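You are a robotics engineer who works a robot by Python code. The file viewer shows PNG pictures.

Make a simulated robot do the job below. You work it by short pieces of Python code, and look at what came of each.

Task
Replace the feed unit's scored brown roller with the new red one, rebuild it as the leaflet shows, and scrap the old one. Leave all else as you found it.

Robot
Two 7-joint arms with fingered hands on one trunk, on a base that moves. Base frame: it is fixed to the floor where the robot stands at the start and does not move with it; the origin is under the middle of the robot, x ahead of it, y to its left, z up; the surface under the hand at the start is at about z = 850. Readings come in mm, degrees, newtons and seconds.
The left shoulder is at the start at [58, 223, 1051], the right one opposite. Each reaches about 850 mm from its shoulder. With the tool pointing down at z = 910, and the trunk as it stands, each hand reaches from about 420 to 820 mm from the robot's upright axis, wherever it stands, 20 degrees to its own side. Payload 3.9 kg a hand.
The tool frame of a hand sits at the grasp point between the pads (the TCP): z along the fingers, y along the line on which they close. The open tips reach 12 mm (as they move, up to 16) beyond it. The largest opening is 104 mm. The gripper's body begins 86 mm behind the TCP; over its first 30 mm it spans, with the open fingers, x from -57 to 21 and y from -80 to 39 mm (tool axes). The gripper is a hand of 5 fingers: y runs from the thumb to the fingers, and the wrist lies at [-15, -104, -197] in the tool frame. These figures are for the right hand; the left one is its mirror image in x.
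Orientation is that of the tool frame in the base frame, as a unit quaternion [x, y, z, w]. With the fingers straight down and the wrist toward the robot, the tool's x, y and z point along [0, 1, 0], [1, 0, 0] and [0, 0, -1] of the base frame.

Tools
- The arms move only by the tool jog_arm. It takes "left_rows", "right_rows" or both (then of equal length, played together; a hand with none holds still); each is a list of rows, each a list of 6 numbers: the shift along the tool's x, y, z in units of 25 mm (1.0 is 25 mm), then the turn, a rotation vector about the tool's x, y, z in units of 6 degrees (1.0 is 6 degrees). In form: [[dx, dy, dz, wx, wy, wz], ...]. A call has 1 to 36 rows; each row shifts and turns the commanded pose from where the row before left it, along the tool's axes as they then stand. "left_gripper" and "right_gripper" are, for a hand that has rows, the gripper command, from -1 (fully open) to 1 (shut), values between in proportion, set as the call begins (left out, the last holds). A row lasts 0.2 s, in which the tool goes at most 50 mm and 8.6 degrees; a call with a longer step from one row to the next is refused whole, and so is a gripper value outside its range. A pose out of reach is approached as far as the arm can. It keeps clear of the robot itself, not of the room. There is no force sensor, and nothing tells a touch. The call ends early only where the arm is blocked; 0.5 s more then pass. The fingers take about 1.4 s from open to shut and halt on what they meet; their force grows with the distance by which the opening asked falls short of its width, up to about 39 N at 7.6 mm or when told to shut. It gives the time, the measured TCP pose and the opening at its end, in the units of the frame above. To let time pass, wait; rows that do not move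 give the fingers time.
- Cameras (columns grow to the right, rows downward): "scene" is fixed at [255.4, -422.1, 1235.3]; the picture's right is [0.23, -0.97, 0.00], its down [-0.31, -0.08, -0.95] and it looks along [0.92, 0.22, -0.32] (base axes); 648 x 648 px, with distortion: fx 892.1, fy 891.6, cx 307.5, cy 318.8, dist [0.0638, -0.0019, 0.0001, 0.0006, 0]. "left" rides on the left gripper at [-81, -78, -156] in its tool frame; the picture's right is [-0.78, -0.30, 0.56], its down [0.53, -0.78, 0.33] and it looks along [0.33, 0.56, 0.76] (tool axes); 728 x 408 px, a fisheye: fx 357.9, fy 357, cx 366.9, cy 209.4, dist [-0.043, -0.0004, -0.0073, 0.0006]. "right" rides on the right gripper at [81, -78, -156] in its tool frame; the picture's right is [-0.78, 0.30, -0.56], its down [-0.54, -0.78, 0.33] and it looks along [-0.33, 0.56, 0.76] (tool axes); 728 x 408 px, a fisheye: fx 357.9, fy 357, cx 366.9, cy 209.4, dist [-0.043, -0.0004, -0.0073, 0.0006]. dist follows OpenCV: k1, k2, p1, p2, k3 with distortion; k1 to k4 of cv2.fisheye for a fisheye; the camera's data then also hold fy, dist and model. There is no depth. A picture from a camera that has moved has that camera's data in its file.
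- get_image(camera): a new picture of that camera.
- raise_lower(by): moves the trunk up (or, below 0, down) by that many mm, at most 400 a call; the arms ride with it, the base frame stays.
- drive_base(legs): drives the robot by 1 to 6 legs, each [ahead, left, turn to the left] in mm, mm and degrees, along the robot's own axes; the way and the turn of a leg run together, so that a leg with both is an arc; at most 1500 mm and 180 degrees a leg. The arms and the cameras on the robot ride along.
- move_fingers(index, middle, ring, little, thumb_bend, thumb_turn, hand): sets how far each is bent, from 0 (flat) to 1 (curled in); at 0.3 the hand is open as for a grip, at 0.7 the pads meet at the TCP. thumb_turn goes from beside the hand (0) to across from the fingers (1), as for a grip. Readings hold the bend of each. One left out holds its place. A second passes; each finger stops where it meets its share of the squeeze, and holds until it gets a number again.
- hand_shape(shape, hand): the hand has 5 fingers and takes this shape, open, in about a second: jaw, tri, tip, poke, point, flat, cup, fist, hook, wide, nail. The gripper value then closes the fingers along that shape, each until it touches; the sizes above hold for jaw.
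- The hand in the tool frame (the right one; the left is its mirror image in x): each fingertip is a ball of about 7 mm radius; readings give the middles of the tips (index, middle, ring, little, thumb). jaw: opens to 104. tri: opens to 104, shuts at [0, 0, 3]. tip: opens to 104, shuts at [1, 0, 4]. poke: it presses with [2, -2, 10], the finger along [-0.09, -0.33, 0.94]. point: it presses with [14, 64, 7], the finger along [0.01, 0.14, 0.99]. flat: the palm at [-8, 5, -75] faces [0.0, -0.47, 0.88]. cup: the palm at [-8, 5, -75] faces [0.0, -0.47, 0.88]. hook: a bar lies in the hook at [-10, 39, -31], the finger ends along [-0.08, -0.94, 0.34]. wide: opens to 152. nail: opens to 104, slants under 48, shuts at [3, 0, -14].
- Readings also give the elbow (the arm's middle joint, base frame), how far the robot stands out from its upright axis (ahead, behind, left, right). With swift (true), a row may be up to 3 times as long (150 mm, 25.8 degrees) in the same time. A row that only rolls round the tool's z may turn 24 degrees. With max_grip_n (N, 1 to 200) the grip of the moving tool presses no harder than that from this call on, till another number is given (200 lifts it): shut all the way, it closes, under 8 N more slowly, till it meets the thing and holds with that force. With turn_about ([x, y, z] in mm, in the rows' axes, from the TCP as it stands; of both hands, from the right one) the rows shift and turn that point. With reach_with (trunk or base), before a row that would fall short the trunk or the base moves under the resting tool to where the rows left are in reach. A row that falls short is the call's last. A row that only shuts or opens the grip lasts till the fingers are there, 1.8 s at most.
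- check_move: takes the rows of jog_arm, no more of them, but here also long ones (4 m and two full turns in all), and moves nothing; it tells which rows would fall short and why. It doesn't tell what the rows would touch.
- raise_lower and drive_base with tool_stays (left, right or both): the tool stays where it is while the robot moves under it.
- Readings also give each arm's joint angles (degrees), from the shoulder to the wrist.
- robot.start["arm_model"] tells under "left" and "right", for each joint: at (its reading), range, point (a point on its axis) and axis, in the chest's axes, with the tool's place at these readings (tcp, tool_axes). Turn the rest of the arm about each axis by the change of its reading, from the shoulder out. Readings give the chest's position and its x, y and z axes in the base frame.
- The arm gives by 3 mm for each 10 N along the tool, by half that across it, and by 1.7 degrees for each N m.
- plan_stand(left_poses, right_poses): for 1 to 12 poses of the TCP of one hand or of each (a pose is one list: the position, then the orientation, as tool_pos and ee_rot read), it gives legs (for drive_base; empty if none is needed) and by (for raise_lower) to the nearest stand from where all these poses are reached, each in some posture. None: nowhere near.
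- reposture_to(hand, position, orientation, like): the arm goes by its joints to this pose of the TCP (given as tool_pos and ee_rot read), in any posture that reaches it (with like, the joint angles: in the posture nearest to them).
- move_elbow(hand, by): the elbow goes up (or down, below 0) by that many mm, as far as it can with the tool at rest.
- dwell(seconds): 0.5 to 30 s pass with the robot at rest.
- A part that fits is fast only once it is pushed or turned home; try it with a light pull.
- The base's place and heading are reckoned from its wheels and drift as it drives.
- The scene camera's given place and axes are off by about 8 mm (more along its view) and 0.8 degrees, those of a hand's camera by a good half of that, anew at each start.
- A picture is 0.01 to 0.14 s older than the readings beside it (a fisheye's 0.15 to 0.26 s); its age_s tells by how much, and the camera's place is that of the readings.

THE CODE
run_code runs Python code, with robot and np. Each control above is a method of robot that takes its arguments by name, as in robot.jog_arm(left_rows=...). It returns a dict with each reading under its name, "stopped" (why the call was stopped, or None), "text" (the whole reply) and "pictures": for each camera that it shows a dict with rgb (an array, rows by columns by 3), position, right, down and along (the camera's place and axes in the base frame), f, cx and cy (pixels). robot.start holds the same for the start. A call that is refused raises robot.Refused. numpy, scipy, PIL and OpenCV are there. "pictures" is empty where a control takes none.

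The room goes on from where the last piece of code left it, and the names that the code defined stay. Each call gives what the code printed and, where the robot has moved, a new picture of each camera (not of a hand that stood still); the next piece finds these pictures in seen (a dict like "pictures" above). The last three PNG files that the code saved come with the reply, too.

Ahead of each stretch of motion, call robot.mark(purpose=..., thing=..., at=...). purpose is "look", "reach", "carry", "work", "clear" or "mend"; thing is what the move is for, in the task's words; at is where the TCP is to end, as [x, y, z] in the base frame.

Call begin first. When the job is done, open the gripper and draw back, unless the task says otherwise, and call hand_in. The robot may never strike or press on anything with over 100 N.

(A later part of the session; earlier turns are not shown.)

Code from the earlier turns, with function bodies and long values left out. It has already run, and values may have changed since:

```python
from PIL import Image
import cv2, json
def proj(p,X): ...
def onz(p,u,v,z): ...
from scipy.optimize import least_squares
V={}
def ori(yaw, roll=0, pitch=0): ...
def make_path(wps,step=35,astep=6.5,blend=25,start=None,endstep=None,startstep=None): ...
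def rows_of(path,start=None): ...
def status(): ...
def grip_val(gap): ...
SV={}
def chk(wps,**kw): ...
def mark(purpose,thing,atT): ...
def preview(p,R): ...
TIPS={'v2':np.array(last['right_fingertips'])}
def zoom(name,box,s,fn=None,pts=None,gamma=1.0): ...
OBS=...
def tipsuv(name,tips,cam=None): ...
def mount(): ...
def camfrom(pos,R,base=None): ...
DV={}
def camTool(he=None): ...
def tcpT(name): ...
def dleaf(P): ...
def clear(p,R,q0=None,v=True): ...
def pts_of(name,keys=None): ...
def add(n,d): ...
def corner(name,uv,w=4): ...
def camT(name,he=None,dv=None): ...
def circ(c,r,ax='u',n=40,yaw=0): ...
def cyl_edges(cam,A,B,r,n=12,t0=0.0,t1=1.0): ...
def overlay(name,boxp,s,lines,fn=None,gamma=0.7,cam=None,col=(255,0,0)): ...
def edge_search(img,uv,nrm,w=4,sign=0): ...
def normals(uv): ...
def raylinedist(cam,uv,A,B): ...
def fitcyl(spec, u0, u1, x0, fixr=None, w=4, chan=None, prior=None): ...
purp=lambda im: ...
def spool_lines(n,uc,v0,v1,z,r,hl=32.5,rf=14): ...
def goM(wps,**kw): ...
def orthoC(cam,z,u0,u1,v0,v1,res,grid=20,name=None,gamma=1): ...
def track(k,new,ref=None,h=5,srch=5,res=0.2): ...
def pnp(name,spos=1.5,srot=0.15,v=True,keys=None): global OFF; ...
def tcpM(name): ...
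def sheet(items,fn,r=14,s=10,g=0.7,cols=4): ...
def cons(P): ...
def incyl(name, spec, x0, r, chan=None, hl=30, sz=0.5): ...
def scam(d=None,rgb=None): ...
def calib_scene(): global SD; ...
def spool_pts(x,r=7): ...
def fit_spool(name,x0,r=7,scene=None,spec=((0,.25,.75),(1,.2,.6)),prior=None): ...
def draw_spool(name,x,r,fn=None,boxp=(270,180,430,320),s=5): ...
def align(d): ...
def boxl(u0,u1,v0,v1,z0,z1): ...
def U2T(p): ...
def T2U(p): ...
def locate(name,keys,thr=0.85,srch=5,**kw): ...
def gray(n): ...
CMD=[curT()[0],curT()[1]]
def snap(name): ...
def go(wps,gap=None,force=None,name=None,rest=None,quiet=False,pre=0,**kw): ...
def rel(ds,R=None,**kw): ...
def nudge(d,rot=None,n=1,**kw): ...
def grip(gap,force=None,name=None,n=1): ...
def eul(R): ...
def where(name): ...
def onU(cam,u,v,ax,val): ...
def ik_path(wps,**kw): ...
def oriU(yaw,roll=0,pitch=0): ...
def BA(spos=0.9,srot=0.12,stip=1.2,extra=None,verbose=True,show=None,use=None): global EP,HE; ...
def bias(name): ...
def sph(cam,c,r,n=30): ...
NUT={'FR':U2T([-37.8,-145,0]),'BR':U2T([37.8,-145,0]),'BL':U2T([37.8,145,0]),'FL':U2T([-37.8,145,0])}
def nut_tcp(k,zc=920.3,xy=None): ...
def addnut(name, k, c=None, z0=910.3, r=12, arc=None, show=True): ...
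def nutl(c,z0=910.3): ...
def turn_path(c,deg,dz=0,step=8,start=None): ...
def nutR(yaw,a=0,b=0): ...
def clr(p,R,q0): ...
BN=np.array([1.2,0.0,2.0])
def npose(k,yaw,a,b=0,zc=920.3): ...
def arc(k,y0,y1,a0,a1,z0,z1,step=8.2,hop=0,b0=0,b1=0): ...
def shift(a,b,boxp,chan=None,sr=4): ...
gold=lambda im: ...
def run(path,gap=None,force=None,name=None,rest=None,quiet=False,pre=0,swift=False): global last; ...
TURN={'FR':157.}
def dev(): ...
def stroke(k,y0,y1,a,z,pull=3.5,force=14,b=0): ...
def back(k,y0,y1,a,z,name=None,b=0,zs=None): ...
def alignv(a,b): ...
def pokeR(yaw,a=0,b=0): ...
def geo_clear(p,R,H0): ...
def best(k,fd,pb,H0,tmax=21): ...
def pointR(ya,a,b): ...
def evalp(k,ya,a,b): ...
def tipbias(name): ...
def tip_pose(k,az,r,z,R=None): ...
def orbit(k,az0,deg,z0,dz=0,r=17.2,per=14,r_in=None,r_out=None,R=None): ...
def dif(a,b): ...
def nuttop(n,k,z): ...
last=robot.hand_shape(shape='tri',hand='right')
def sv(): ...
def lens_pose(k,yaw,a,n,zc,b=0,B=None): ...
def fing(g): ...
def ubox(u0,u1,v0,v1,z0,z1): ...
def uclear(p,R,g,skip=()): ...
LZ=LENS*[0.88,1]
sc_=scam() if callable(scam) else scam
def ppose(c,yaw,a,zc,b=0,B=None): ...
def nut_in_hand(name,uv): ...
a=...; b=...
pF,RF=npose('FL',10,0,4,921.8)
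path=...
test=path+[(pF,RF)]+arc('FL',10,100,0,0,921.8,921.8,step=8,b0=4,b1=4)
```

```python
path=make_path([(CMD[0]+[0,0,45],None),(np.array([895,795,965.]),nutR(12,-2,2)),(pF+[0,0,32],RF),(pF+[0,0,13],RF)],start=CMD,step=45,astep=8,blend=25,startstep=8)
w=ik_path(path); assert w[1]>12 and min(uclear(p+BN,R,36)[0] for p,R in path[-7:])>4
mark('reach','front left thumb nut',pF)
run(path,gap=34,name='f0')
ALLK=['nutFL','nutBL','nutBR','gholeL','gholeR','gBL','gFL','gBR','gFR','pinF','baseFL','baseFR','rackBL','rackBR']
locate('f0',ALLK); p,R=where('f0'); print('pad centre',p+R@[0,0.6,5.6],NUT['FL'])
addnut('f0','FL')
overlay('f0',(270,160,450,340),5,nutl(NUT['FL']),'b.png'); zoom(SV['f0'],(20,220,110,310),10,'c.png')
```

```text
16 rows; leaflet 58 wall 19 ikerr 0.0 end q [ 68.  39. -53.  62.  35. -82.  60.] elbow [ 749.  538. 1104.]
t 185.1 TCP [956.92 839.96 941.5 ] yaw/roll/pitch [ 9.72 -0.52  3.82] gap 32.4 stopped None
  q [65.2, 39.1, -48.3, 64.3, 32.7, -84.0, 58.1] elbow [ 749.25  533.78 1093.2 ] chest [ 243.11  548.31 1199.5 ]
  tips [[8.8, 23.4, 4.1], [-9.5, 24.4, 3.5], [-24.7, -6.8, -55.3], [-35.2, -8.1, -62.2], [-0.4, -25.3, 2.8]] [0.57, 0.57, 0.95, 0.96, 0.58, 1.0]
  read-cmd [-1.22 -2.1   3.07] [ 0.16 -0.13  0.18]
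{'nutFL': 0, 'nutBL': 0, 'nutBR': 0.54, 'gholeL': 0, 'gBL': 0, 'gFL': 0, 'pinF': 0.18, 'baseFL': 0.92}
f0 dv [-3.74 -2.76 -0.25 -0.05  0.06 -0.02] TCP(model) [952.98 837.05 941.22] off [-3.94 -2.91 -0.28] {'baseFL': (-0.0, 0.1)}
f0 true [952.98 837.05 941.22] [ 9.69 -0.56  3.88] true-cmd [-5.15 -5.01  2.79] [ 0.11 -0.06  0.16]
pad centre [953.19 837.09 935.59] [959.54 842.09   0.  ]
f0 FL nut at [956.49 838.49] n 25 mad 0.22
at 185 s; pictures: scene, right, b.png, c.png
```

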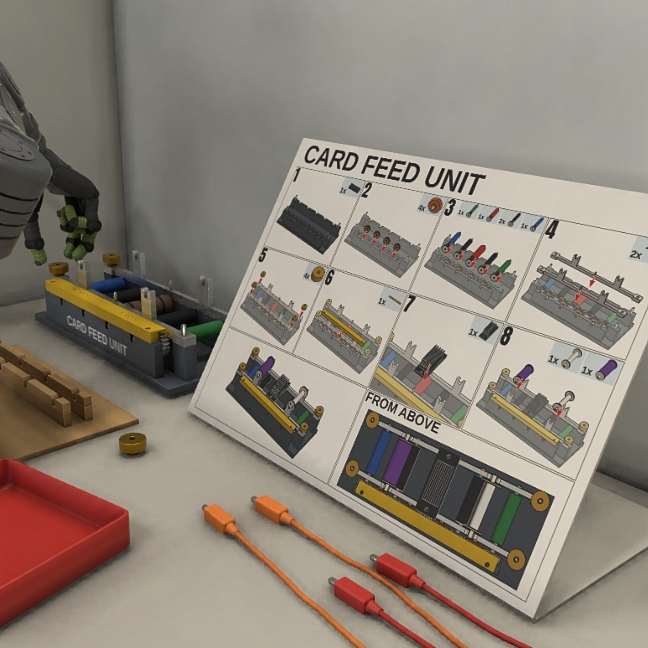

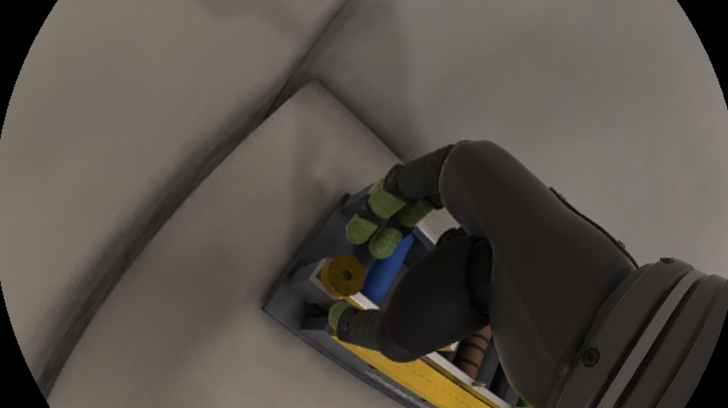

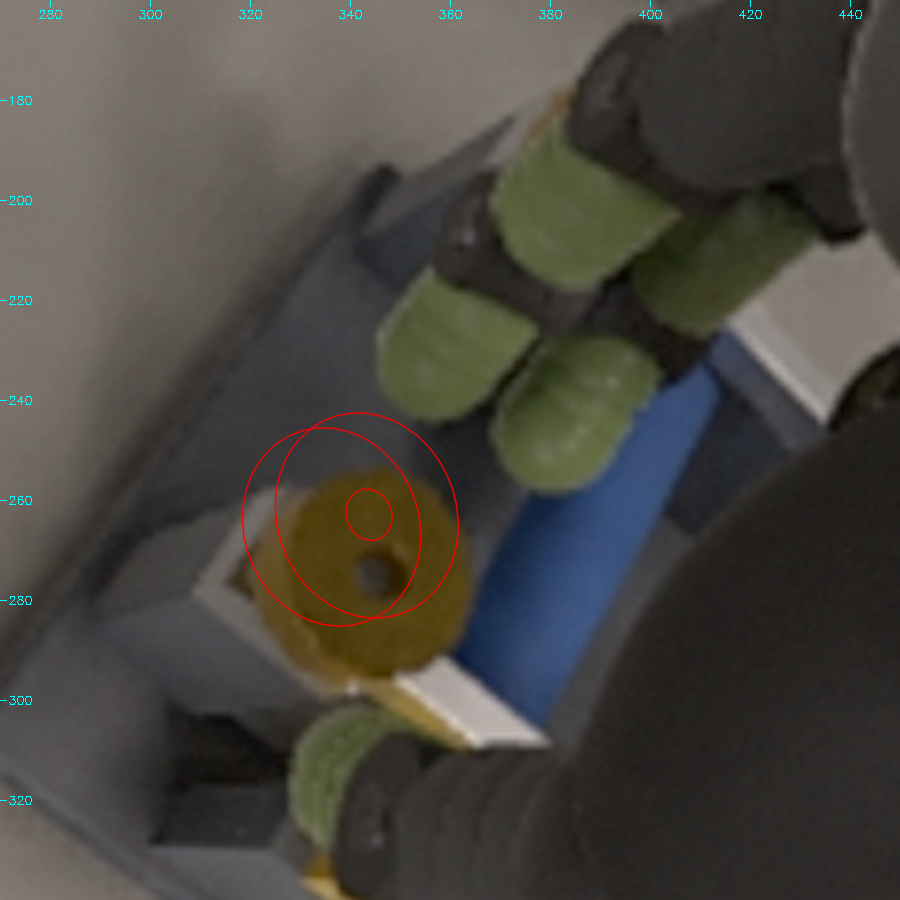

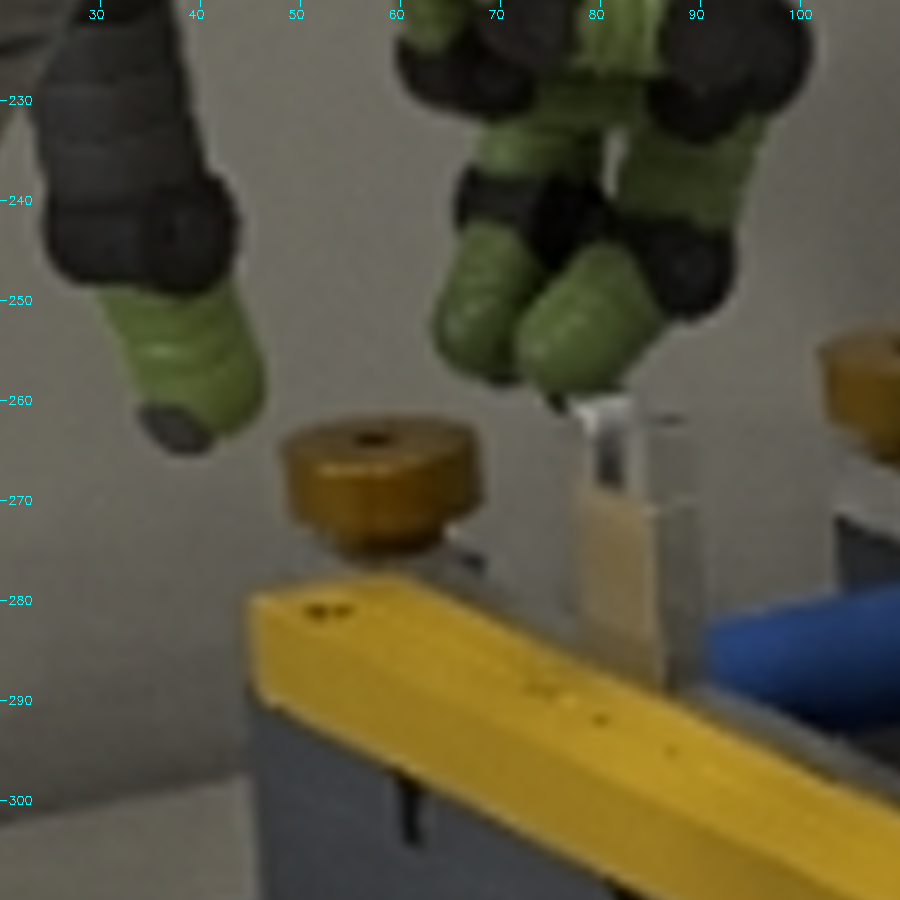

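```python
def unloc(name):
    for k in OBS: OBS[k].pop(name,None)
    DV.pop(name,None)
unloc('f0')
def yel(im): im=im.astype(np.float32); return (im[...,0]+0.3*im[...,1]-1.6*im[...,2])/(im.sum(-1)/3+25)*60
def redn(im): im=im.astype(np.float32); return (im[...,0]-im[...,2]+2*(im[...,0]-im[...,1]))/(im.sum(-1)/3+25)*60
def fitnut(name,c,fixz=False,cam=None,img=None,fn=None,r=12,sz=2.0,uv0=None):
    cam=cam or camT(name); img=V[name][0]['rgb'] if img is None else img; c=np.array(c,float); z0=c[2]
    if uv0 is not None: c=onz(cam,*uv0,c[2])
    ch=cv2.GaussianBlur(redn(img),(0,0),0.5)[...,None]
    for it in range(4):
        P=circ(c,r,'z',72)[:-1]; dirn=(c-cam['position'])[:2]; dirn/=np.linalg.norm(dirn); cs=((P[:,:2]-c[:2])@dirn)/r
        far=cs>0; Pb=P-[0,0,8.6]; Q=np.where(far[:,None],P,Pb); uv=proj(cam,Q); n=np.where(far[:,None],normals(proj(cam,P)),normals(proj(cam,Pb)))
        e,s=edge_search(ch,uv,n,3 if it==0 else 1.6); ok=(s>0.45*np.percentile(s,80))&(np.abs(cs)>0.05)
        f=lambda d: np.r_[((proj(cam,Q+d)-e)*n).sum(1)[ok],(c[2]+d[2]-z0)/(0.01 if fixz else sz)]
        sol=least_squares(f,np.zeros(3),loss='cauchy',f_scale=0.4); c=c+sol.x
    print(name,'nut top at',c.round(2),'n',ok.sum(),'mad',np.median(np.abs(f(sol.x))).round(2))
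    if fn:
        u=proj(cam,c)[0]; overlay(name,(int(u[0])-45,int(u[1])-40,int(u[0])+35,int(u[1])+40),10,nutl(c,c[2]-14.6),fn,cam=cam)
    return c
p,R=where('f0')
c=fitnut('f0',[*NUT['FL'][:2],924.9],uv0=(346,275),fn='b.png'); print('true-read',np.r_[NUT['FL'][:2],924.9]-c)
c=fitnut('f0',[*NUT['FL'][:2],924.9],uv0=(346,275),fixz=True); print('true-read',np.r_[NUT['FL'][:2],924.9]-c)
# fingers in the scene picture
for nm in ('f0',):
    T_=TIPS[nm][[0,1,4]]+[0,0,2.5]; W=T_@R.T+p
    L_=[]
    for w in W: 
        d=w-sc_['position']; d/=np.linalg.norm(d); e1=np.cross(d,[0,0,1]); e1/=np.linalg.norm(e1); e2=np.cross(d,e1); t=np.linspace(0,2*np.pi,40); L_.append(w+7*(np.cos(t)[:,None]*e1+np.sin(t)[:,None]*e2))
    overlay(SV[nm],(25,235,95,285),14,L_+nutl(NUT['FL']),'c.png',cam=sc_)
```

```text
f0 true [956.92 839.96 941.5 ] [ 9.72 -0.52  3.82] true-cmd [-1.22 -2.1   3.07] [ 0.16 -0.13  0.18]
f0 nut top at [957.89 840.75 927.8 ] n 65 mad 0.09
true-read [ 1.65  1.35 -2.9 ]
f0 nut top at [959.22 839.66 924.9 ] n 67 mad 0.15
true-read [ 0.32  2.44 -0.  ]
at 185 s; pictures: b.png, c.png
```

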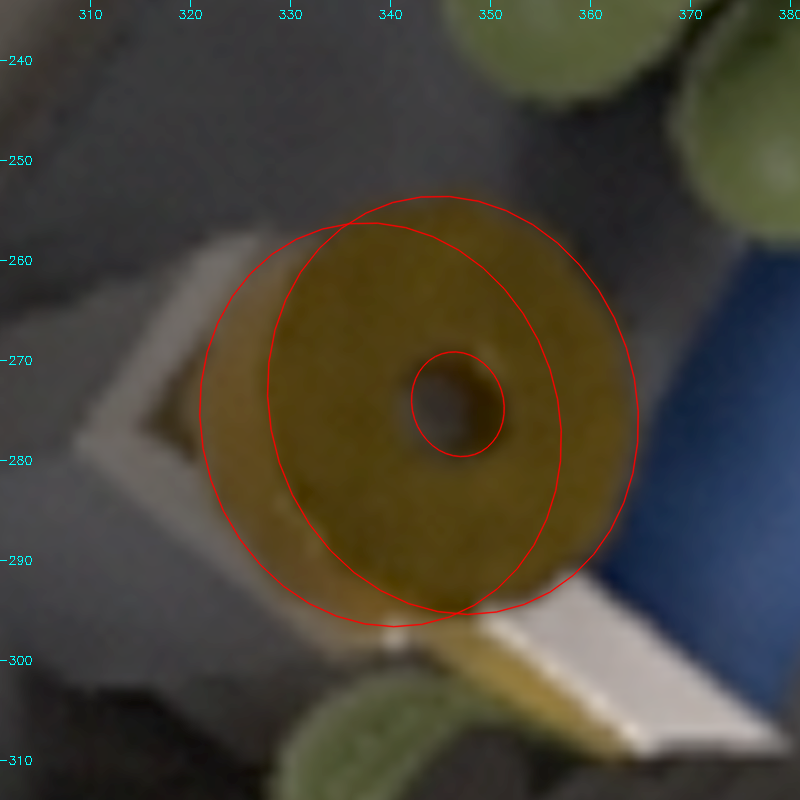

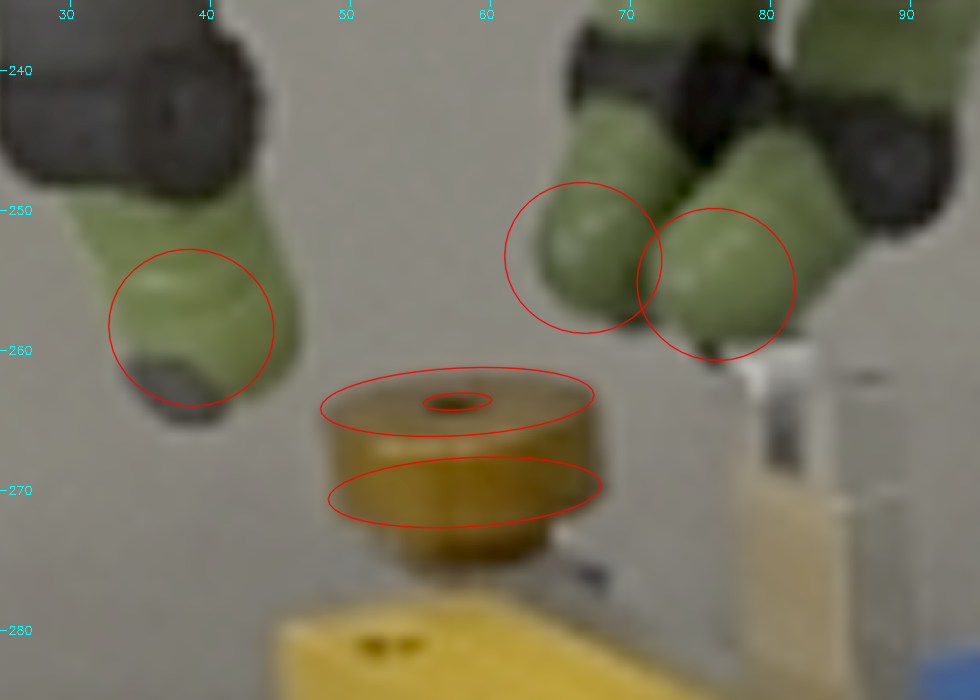

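```python
BNK={'FR':np.array([1.2,-0.5,2.2]),'FL':np.array([0.2,0,2.5])}
BN=BNK['FL']
go([npose('FL',10,0,4,921.3)],step=10,endstep=3,quiet=True)
mark('work','front left thumb nut',npose('FL',55,0,4,922)[0])
run(arc('FL',10,55,0,0,921.3,921.5,step=10,b0=4,b1=4),gap=10,force=18,pre=3,swift=True,quiet=True); TURN['FL']=45
print(last['right_finger_gap'],last['right_fingertips'],dev())
run([lens_pose('FL',55,0,(-9,-1),921.6,4),lens_pose('FL',55,0,LZ[-1],921.6,4)],gap=33,pre=2,name='f1')
FLB=(51,260,66,277)
print(shift(SV['f0'],SV['f1'],FLB,gold,sr=6))
zoom(SV['f1'],(20,220,110,310),10,'c.png'); zoom('f1',(290,200,430,330),7,'b.png',gamma=0.7)
```

```text
19.7 [[8.4, 17.0, 3.5], [-9.3, 13.6, 1.9], [-25.3, -5.1, -65.0], [-37.2, -5.7, -71.4], [-0.2, -14.3, 1.9]] [ 0.48 -2.46  2.17]
t 190.8 TCP [947.11 852.63 925.9 ] yaw/roll/pitch [54.71 -3.2   2.53] gap 34.5 stopped None
  q [62.9, 43.4, -46.7, 61.9, 56.3, -66.5, 8.7] elbow [ 752.82  513.11 1094.1 ] chest [ 244.39  549.44 1199.1 ]
  tips [[8.4, 22.3, 4.2], [-7.4, 23.3, 4.1], [-25.5, -6.9, -55.6], [-36.1, -7.3, -62.1], [-0.1, -24.3, 2.8]] [0.58, 0.57, 0.95, 0.96, 0.56, 1.0]
  read-cmd [ 0.   -1.11  1.17] [0.07 0.22 0.23]
(0.2, 0.1, 0.98)
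at 191 s; pictures: scene, right, c.png, b.png
```

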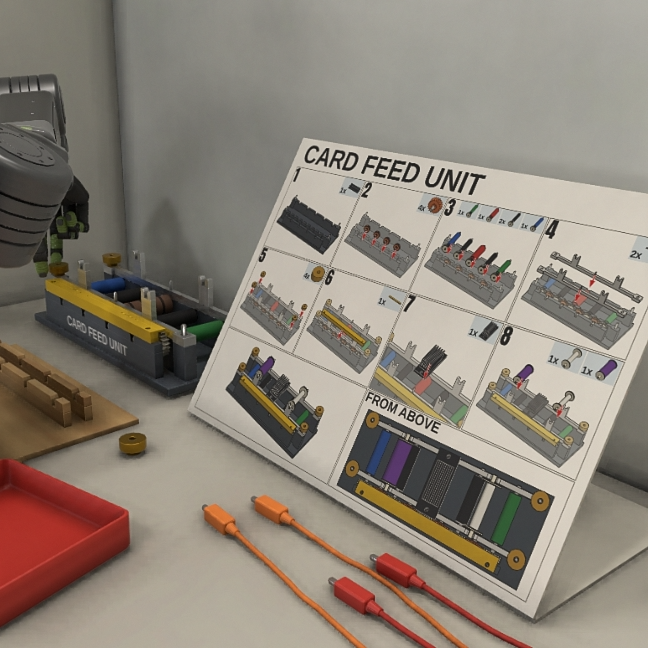

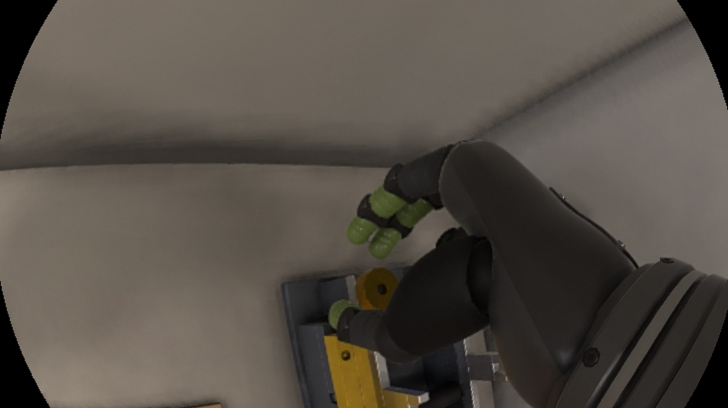

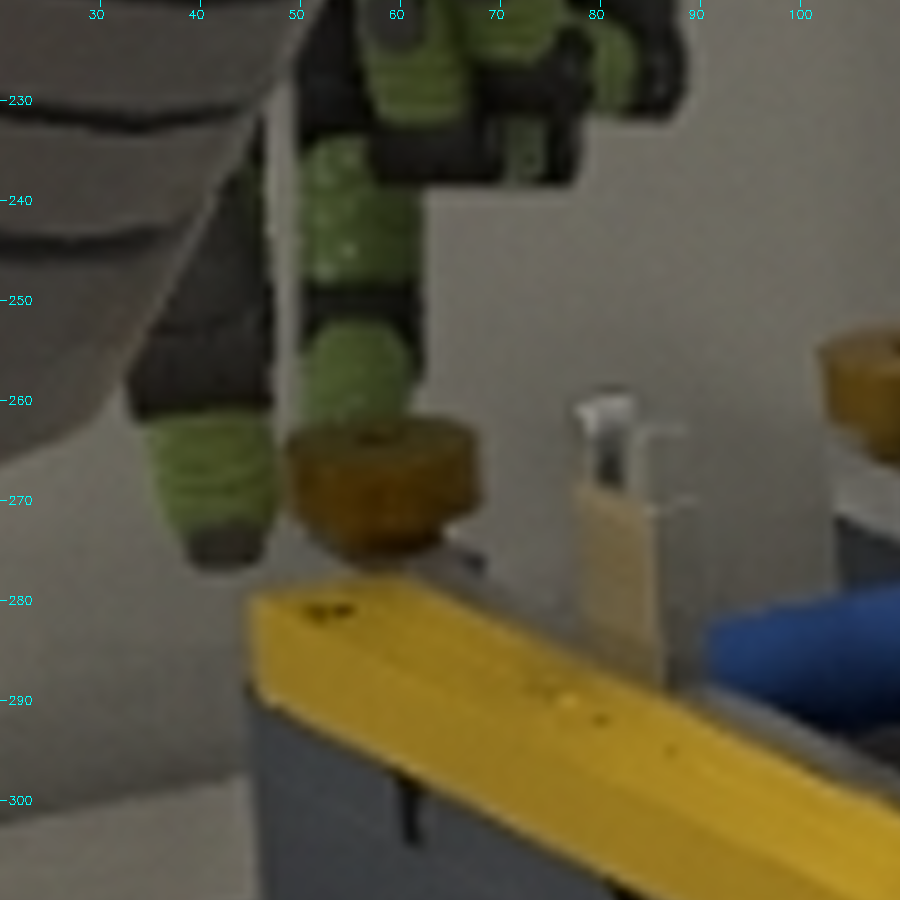

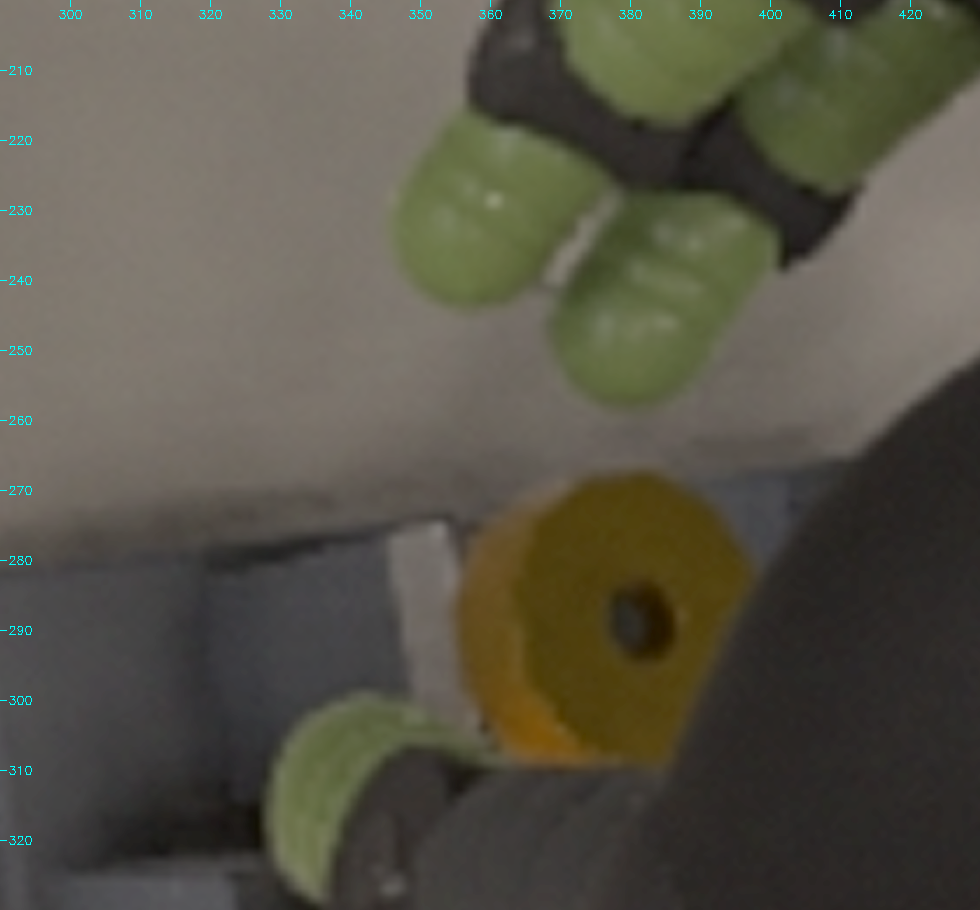

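```python
cyc=[lens_pose('FL',55,0,n,921.6,4) for n in LZ]
print(min(uclear(p+BN,R,33,('nutFL',))[:2] for p,R in cyc))
assert min(uclear(p+BN,R,33,('nutFL',))[0] for p,R in cyc)>0.5
run(cyc+[(p+[0,0,0.5],R) for p,R in cyc],gap=33,name='f2')
print(shift(SV['f1'],SV['f2'],FLB,gold,sr=6),shift(SV['f1'],SV['f2'],(60,260,70,277),None,sr=6),shift(SV['f1'],SV['f2'],(65,310,130,350),None,sr=3))
Image.fromarray(np.hstack([zoom(SV[n],(35,250,75,285),16) for n in ('f1','f2')])).save('c.png')
Image.fromarray(np.hstack([zoom(n,(330,240,410,320),9,gamma=0.7) for n in ('f1','f2')])).save('b.png')
```

```text
(np.float64(1.2), 'guard')
t 196.6 TCP [946.45 852.17 927.1 ] yaw/roll/pitch [54.71 -3.2   2.53] gap 32.3 stopped None
  q [62.8, 43.4, -46.4, 62.0, 56.3, -66.7, 8.6] elbow [ 751.81  511.06 1095.5 ] chest [ 244.4   547.86 1198.9 ]
  tips [[8.6, 24.0, 3.7], [-7.8, 22.6, 3.8], [-25.5, -6.9, -55.6], [-36.1, -7.3, -62.1], [0.0, -23.9, 2.5]] [0.57, 0.58, 0.95, 0.96, 0.58, 1.0]
  read-cmd [-0.65 -1.57  1.87] [0.07 0.22 0.23]
(-0.02, -0.52, 0.99) (-0.07, -0.39, 0.99) (-0.0, 0.0, 1.0)
at 197 s; pictures: scene, c.png, b.png
```

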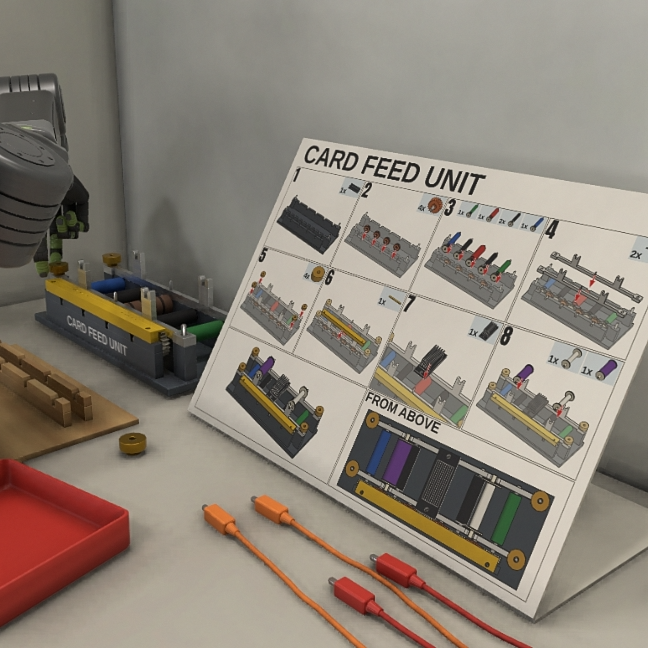

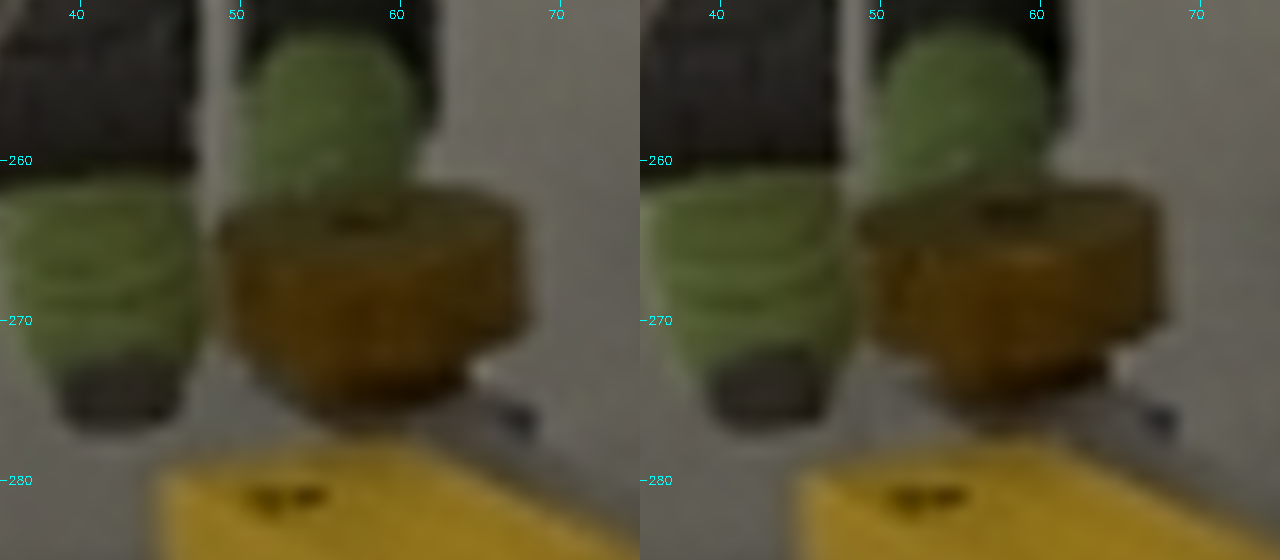

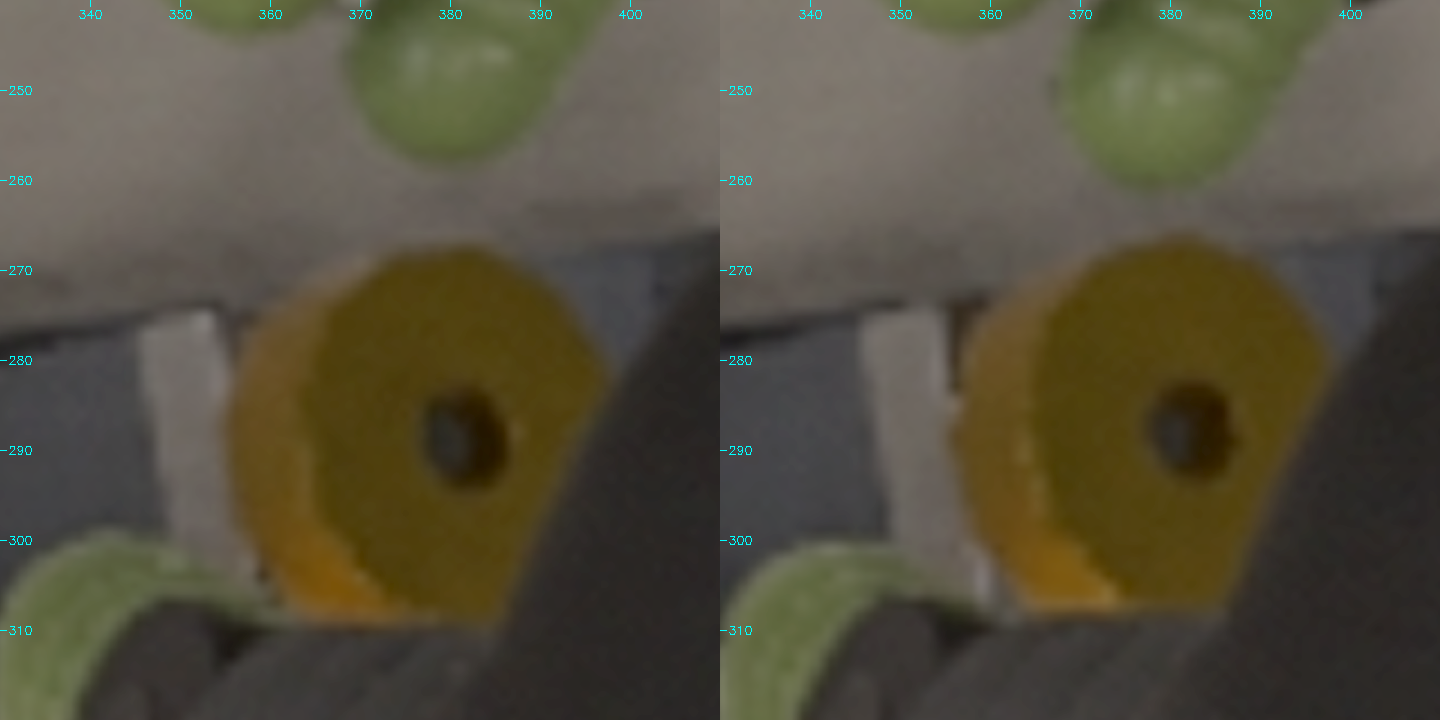

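```python
cyc=[lens_pose('FL',55,0,n,922.3,4) for n in LZ]
run(cyc+[(p+[0,0,0.5],R) for p,R in cyc],gap=29,name='f3')
print(shift(SV['f1'],SV['f3'],FLB,gold,sr=6),shift(SV['f1'],SV['f3'],(60,260,70,277),None,sr=6),shift(SV['f1'],SV['f3'],(65,310,130,350),None,sr=3))
Image.fromarray(np.hstack([zoom(SV[n],(35,250,75,285),16) for n in ('f1','f3')])).save('c.png')
Image.fromarray(np.hstack([zoom(n,(330,240,410,320),9,gamma=0.7) for n in ('f1','f3')])).save('b.png')
```

```text
t 202.6 TCP [946.55 851.51 927.6 ] yaw/roll/pitch [54.71 -3.2   2.53] gap 28.6 stopped None
  q [63.1, 43.4, -46.4, 61.8, 56.3, -66.9, 8.4] elbow [ 754.48  510.73 1090.6 ] chest [ 243.65  548.93 1198.8 ]
  tips [[9.2, 20.9, 4.1], [-9.0, 21.1, 4.7], [-25.4, -7.1, -54.7], [-36.1, -7.3, -62.1], [0.7, -21.4, 3.2]] [0.59, 0.59, 0.95, 0.96, 0.59, 1.0]
  read-cmd [-0.56 -2.23  1.67] [0.07 0.22 0.23]
(0.28, -1.13, 0.98) (-0.0, -1.02, 0.97) (0.0, 0.0, 1.0)
at 203 s; pictures: scene, right, c.png, b.png
```

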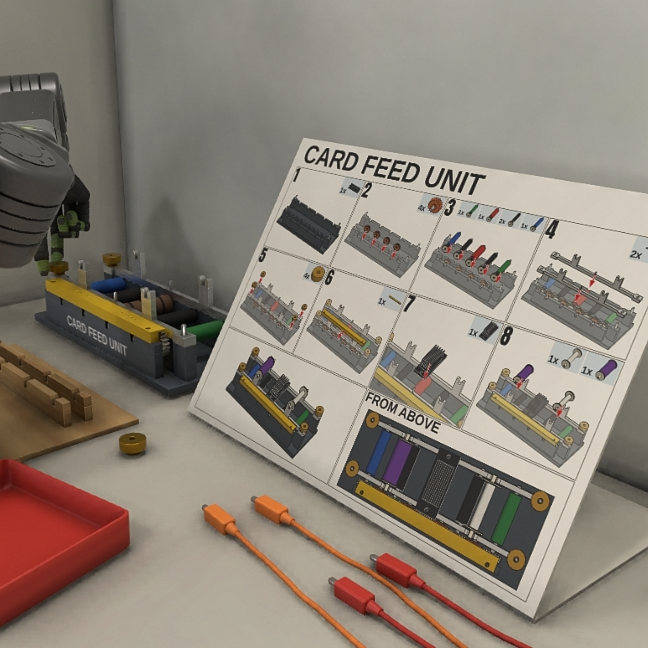

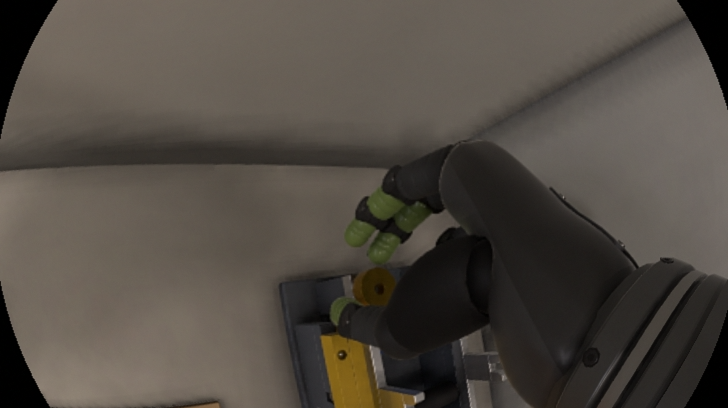

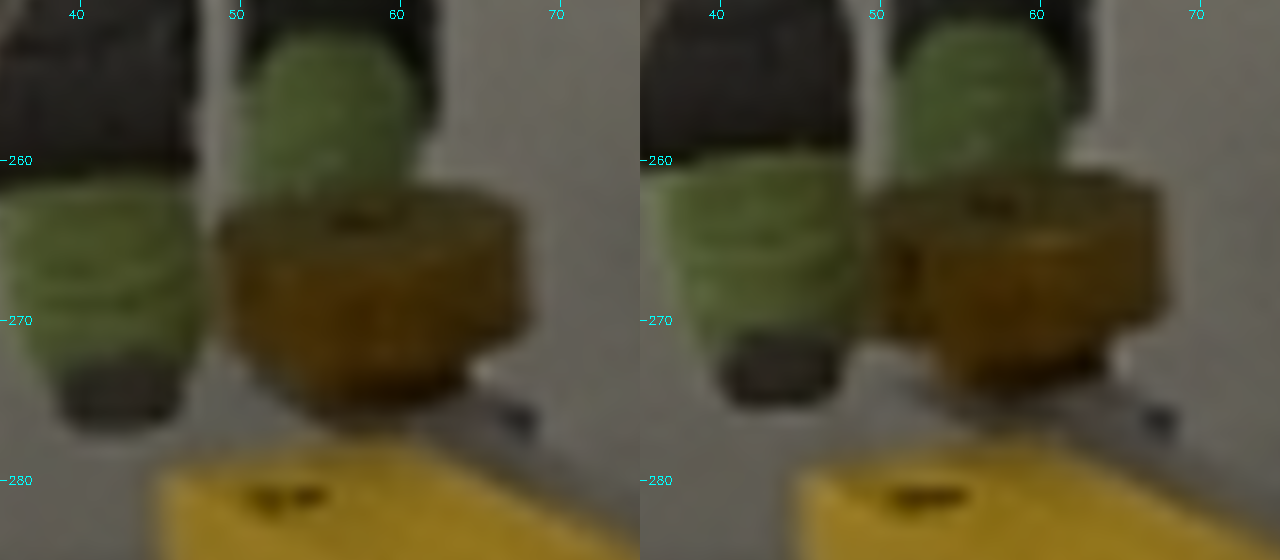

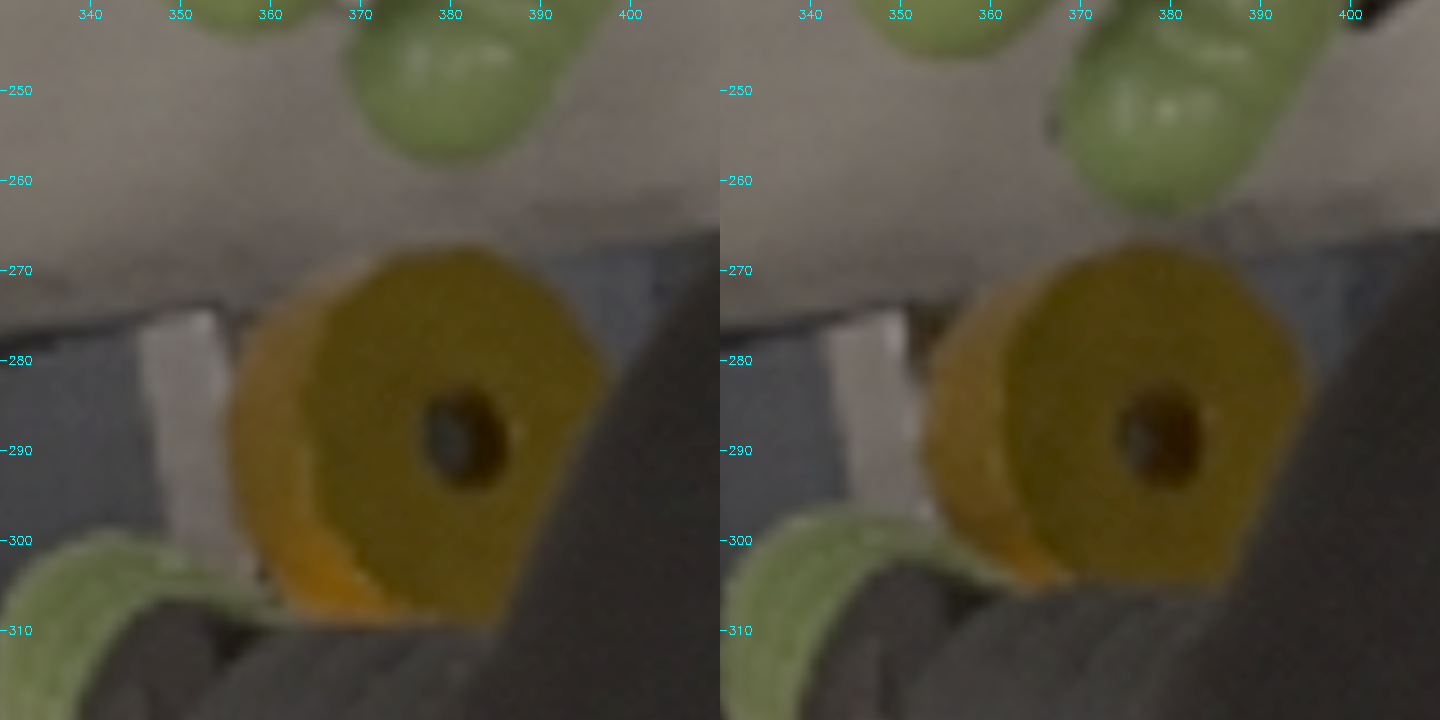

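```python
L11=np.array([(-11.8,-13),(-4,-10.3),(4,-10.3),(11.8,-13),(17.5,-2),(18,9),(9,8.5),(0,10),(-9,9.2),(-18,10),(-17,-2)],float)
def lens(k,yaw,a,b,z0,z1,n,cw=False,L=None):
    L=L11 if L is None else L
    if cw: L=np.r_[L[-2::-1],L[-1:]]
    N=len(L)*n
    return [lens_pose(k,yaw,a,L[i%len(L)],z0+(z1-z0)*(i+1)/N,b) for i in range(N)]
run(lens('FL',55,0,4,922.6,923.4,3),gap=29,name='f4')
print(shift(SV['f1'],SV['f4'],FLB,gold,sr=6),shift(SV['f1'],SV['f4'],(60,260,70,277),None,sr=6),shift(SV['f1'],SV['f4'],(65,310,130,350),None,sr=3))
Image.fromarray(np.hstack([zoom(SV[n],(35,250,75,285),16) for n in ('f1','f4')])).save('c.png')
Image.fromarray(np.hstack([zoom(n,(330,240,410,320),9,gamma=0.7) for n in ('f1','f4')])).save('b.png')
```

```text
t 209.8 TCP [945.41 851.57 930.  ] yaw/roll/pitch [54.71 -3.2   2.53] gap 30.3 stopped None
  q [63.4, 43.7, -47.2, 62.4, 56.7, -66.8, 9.1] elbow [ 756.39  508.52 1095.4 ] chest [ 244.68  548.67 1198.  ]
  tips [[8.8, 21.5, 3.2], [-9.3, 21.5, 2.8], [-25.4, -7.1, -54.7], [-36.1, -7.3, -62.1], [-1.5, -21.9, 2.9]] [0.6, 0.6, 0.95, 0.96, 0.58, 1.0]
  read-cmd [-1.47 -2.34  3.47] [0.07 0.22 0.23]
(-0.09, -1.97, 0.99) (-0.15, -1.93, 0.94) (-0.0, 0.0, 1.0)
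at 210 s; pictures: scene, c.png, b.png
```

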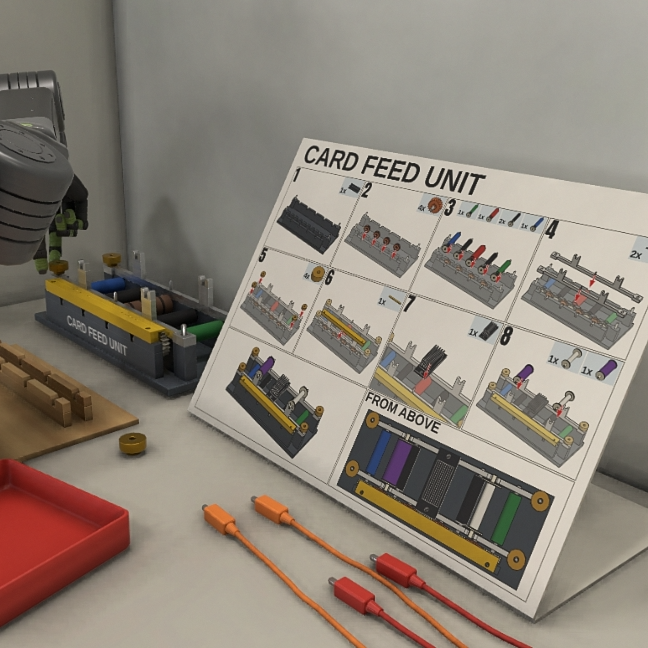

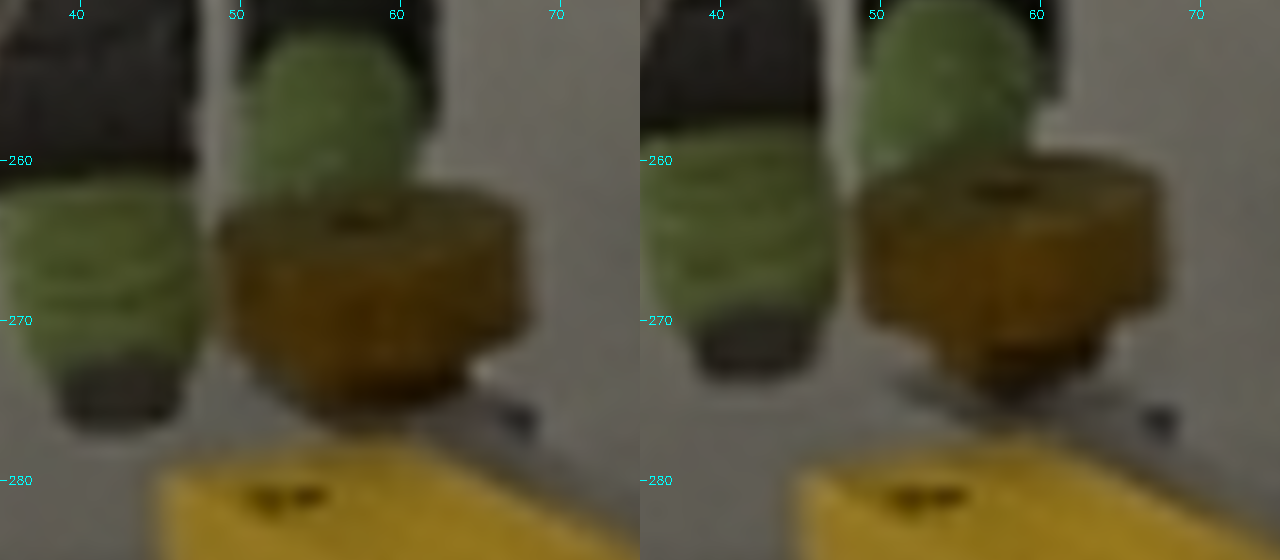

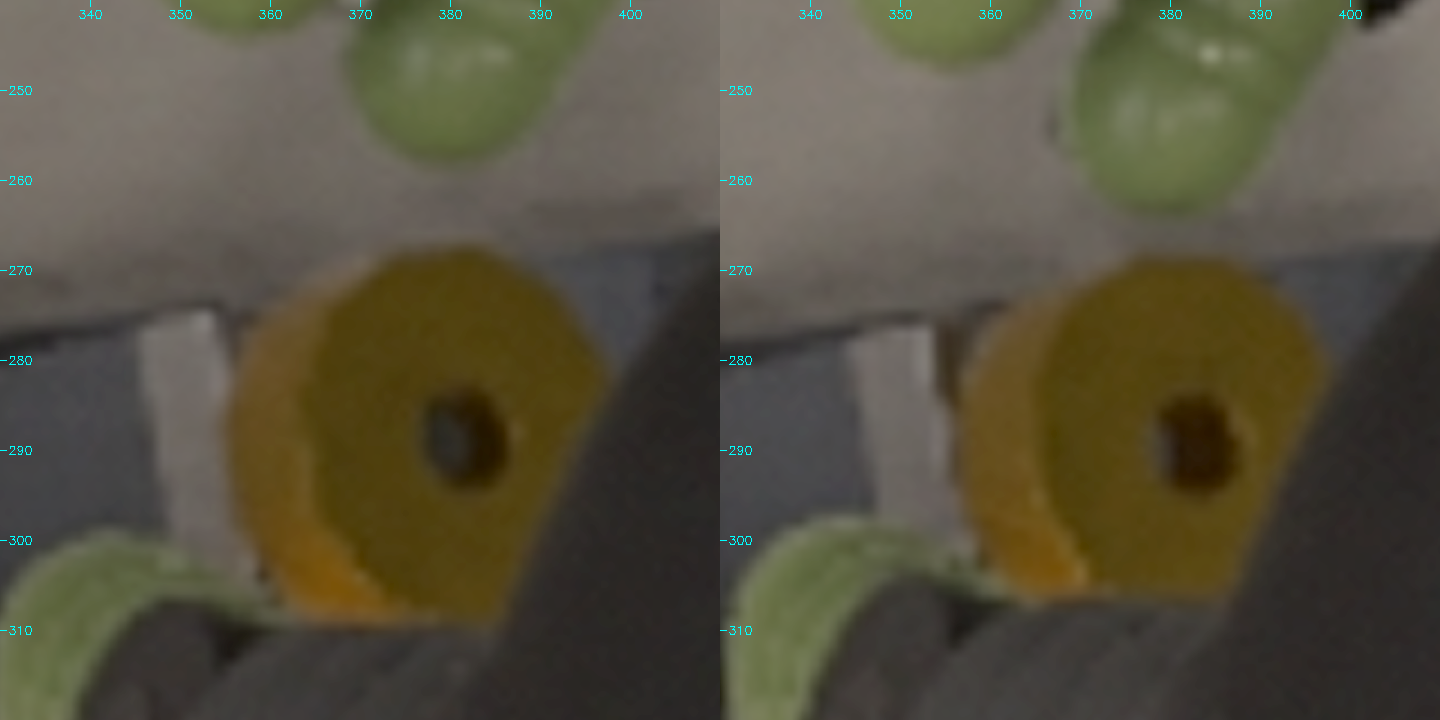

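```python
path=[lens_pose('FL',50,0,(-8,0),923,4)]+arc('FL',45,20,0,0,923,922.8,step=14,b0=4,b1=4)
mark('work','front left thumb nut',npose('FL',90,0,4,930)[0])
run(path,swift=True,quiet=True)
P=arc('FL',20,90,0,0,923,923,step=12,b0=4,b1=4); P=[(p+[0,0,7*((i+1)/len(P))**1.7],R) for i,(p,R) in enumerate(P)]
run(P,gap=12,force=18,pre=3,swift=True,name='f5')
zoom(SV['f5'],(20,220,110,310),10,'c.png'); zoom('f5',(290,200,430,330),7,'b.png',gamma=0.7)
```

```text
t 214.2 TCP [960.16 840.39 930.8 ] yaw/roll/pitch [89.73 -3.88  0.11] gap 16.2 stopped None
  q [69.3, 38.9, -42.5, 40.0, 76.9, -72.5, -45.8] elbow [ 754.14  542.68 1115.1 ] chest [ 247.28  549.5  1200.2 ]
  tips [[9.2, 16.6, 4.0], [-9.3, 12.6, 2.9], [-25.2, -5.2, -66.2], [-37.7, -6.5, -69.9], [0.3, -15.2, 1.8]] [0.63, 0.66, 1.0, 1.0, 0.63, 1.0]
  read-cmd [ 0.82 -1.49 -2.33] [0.12 0.09 0.18]
at 214 s; pictures: scene, right, c.png, b.png
```

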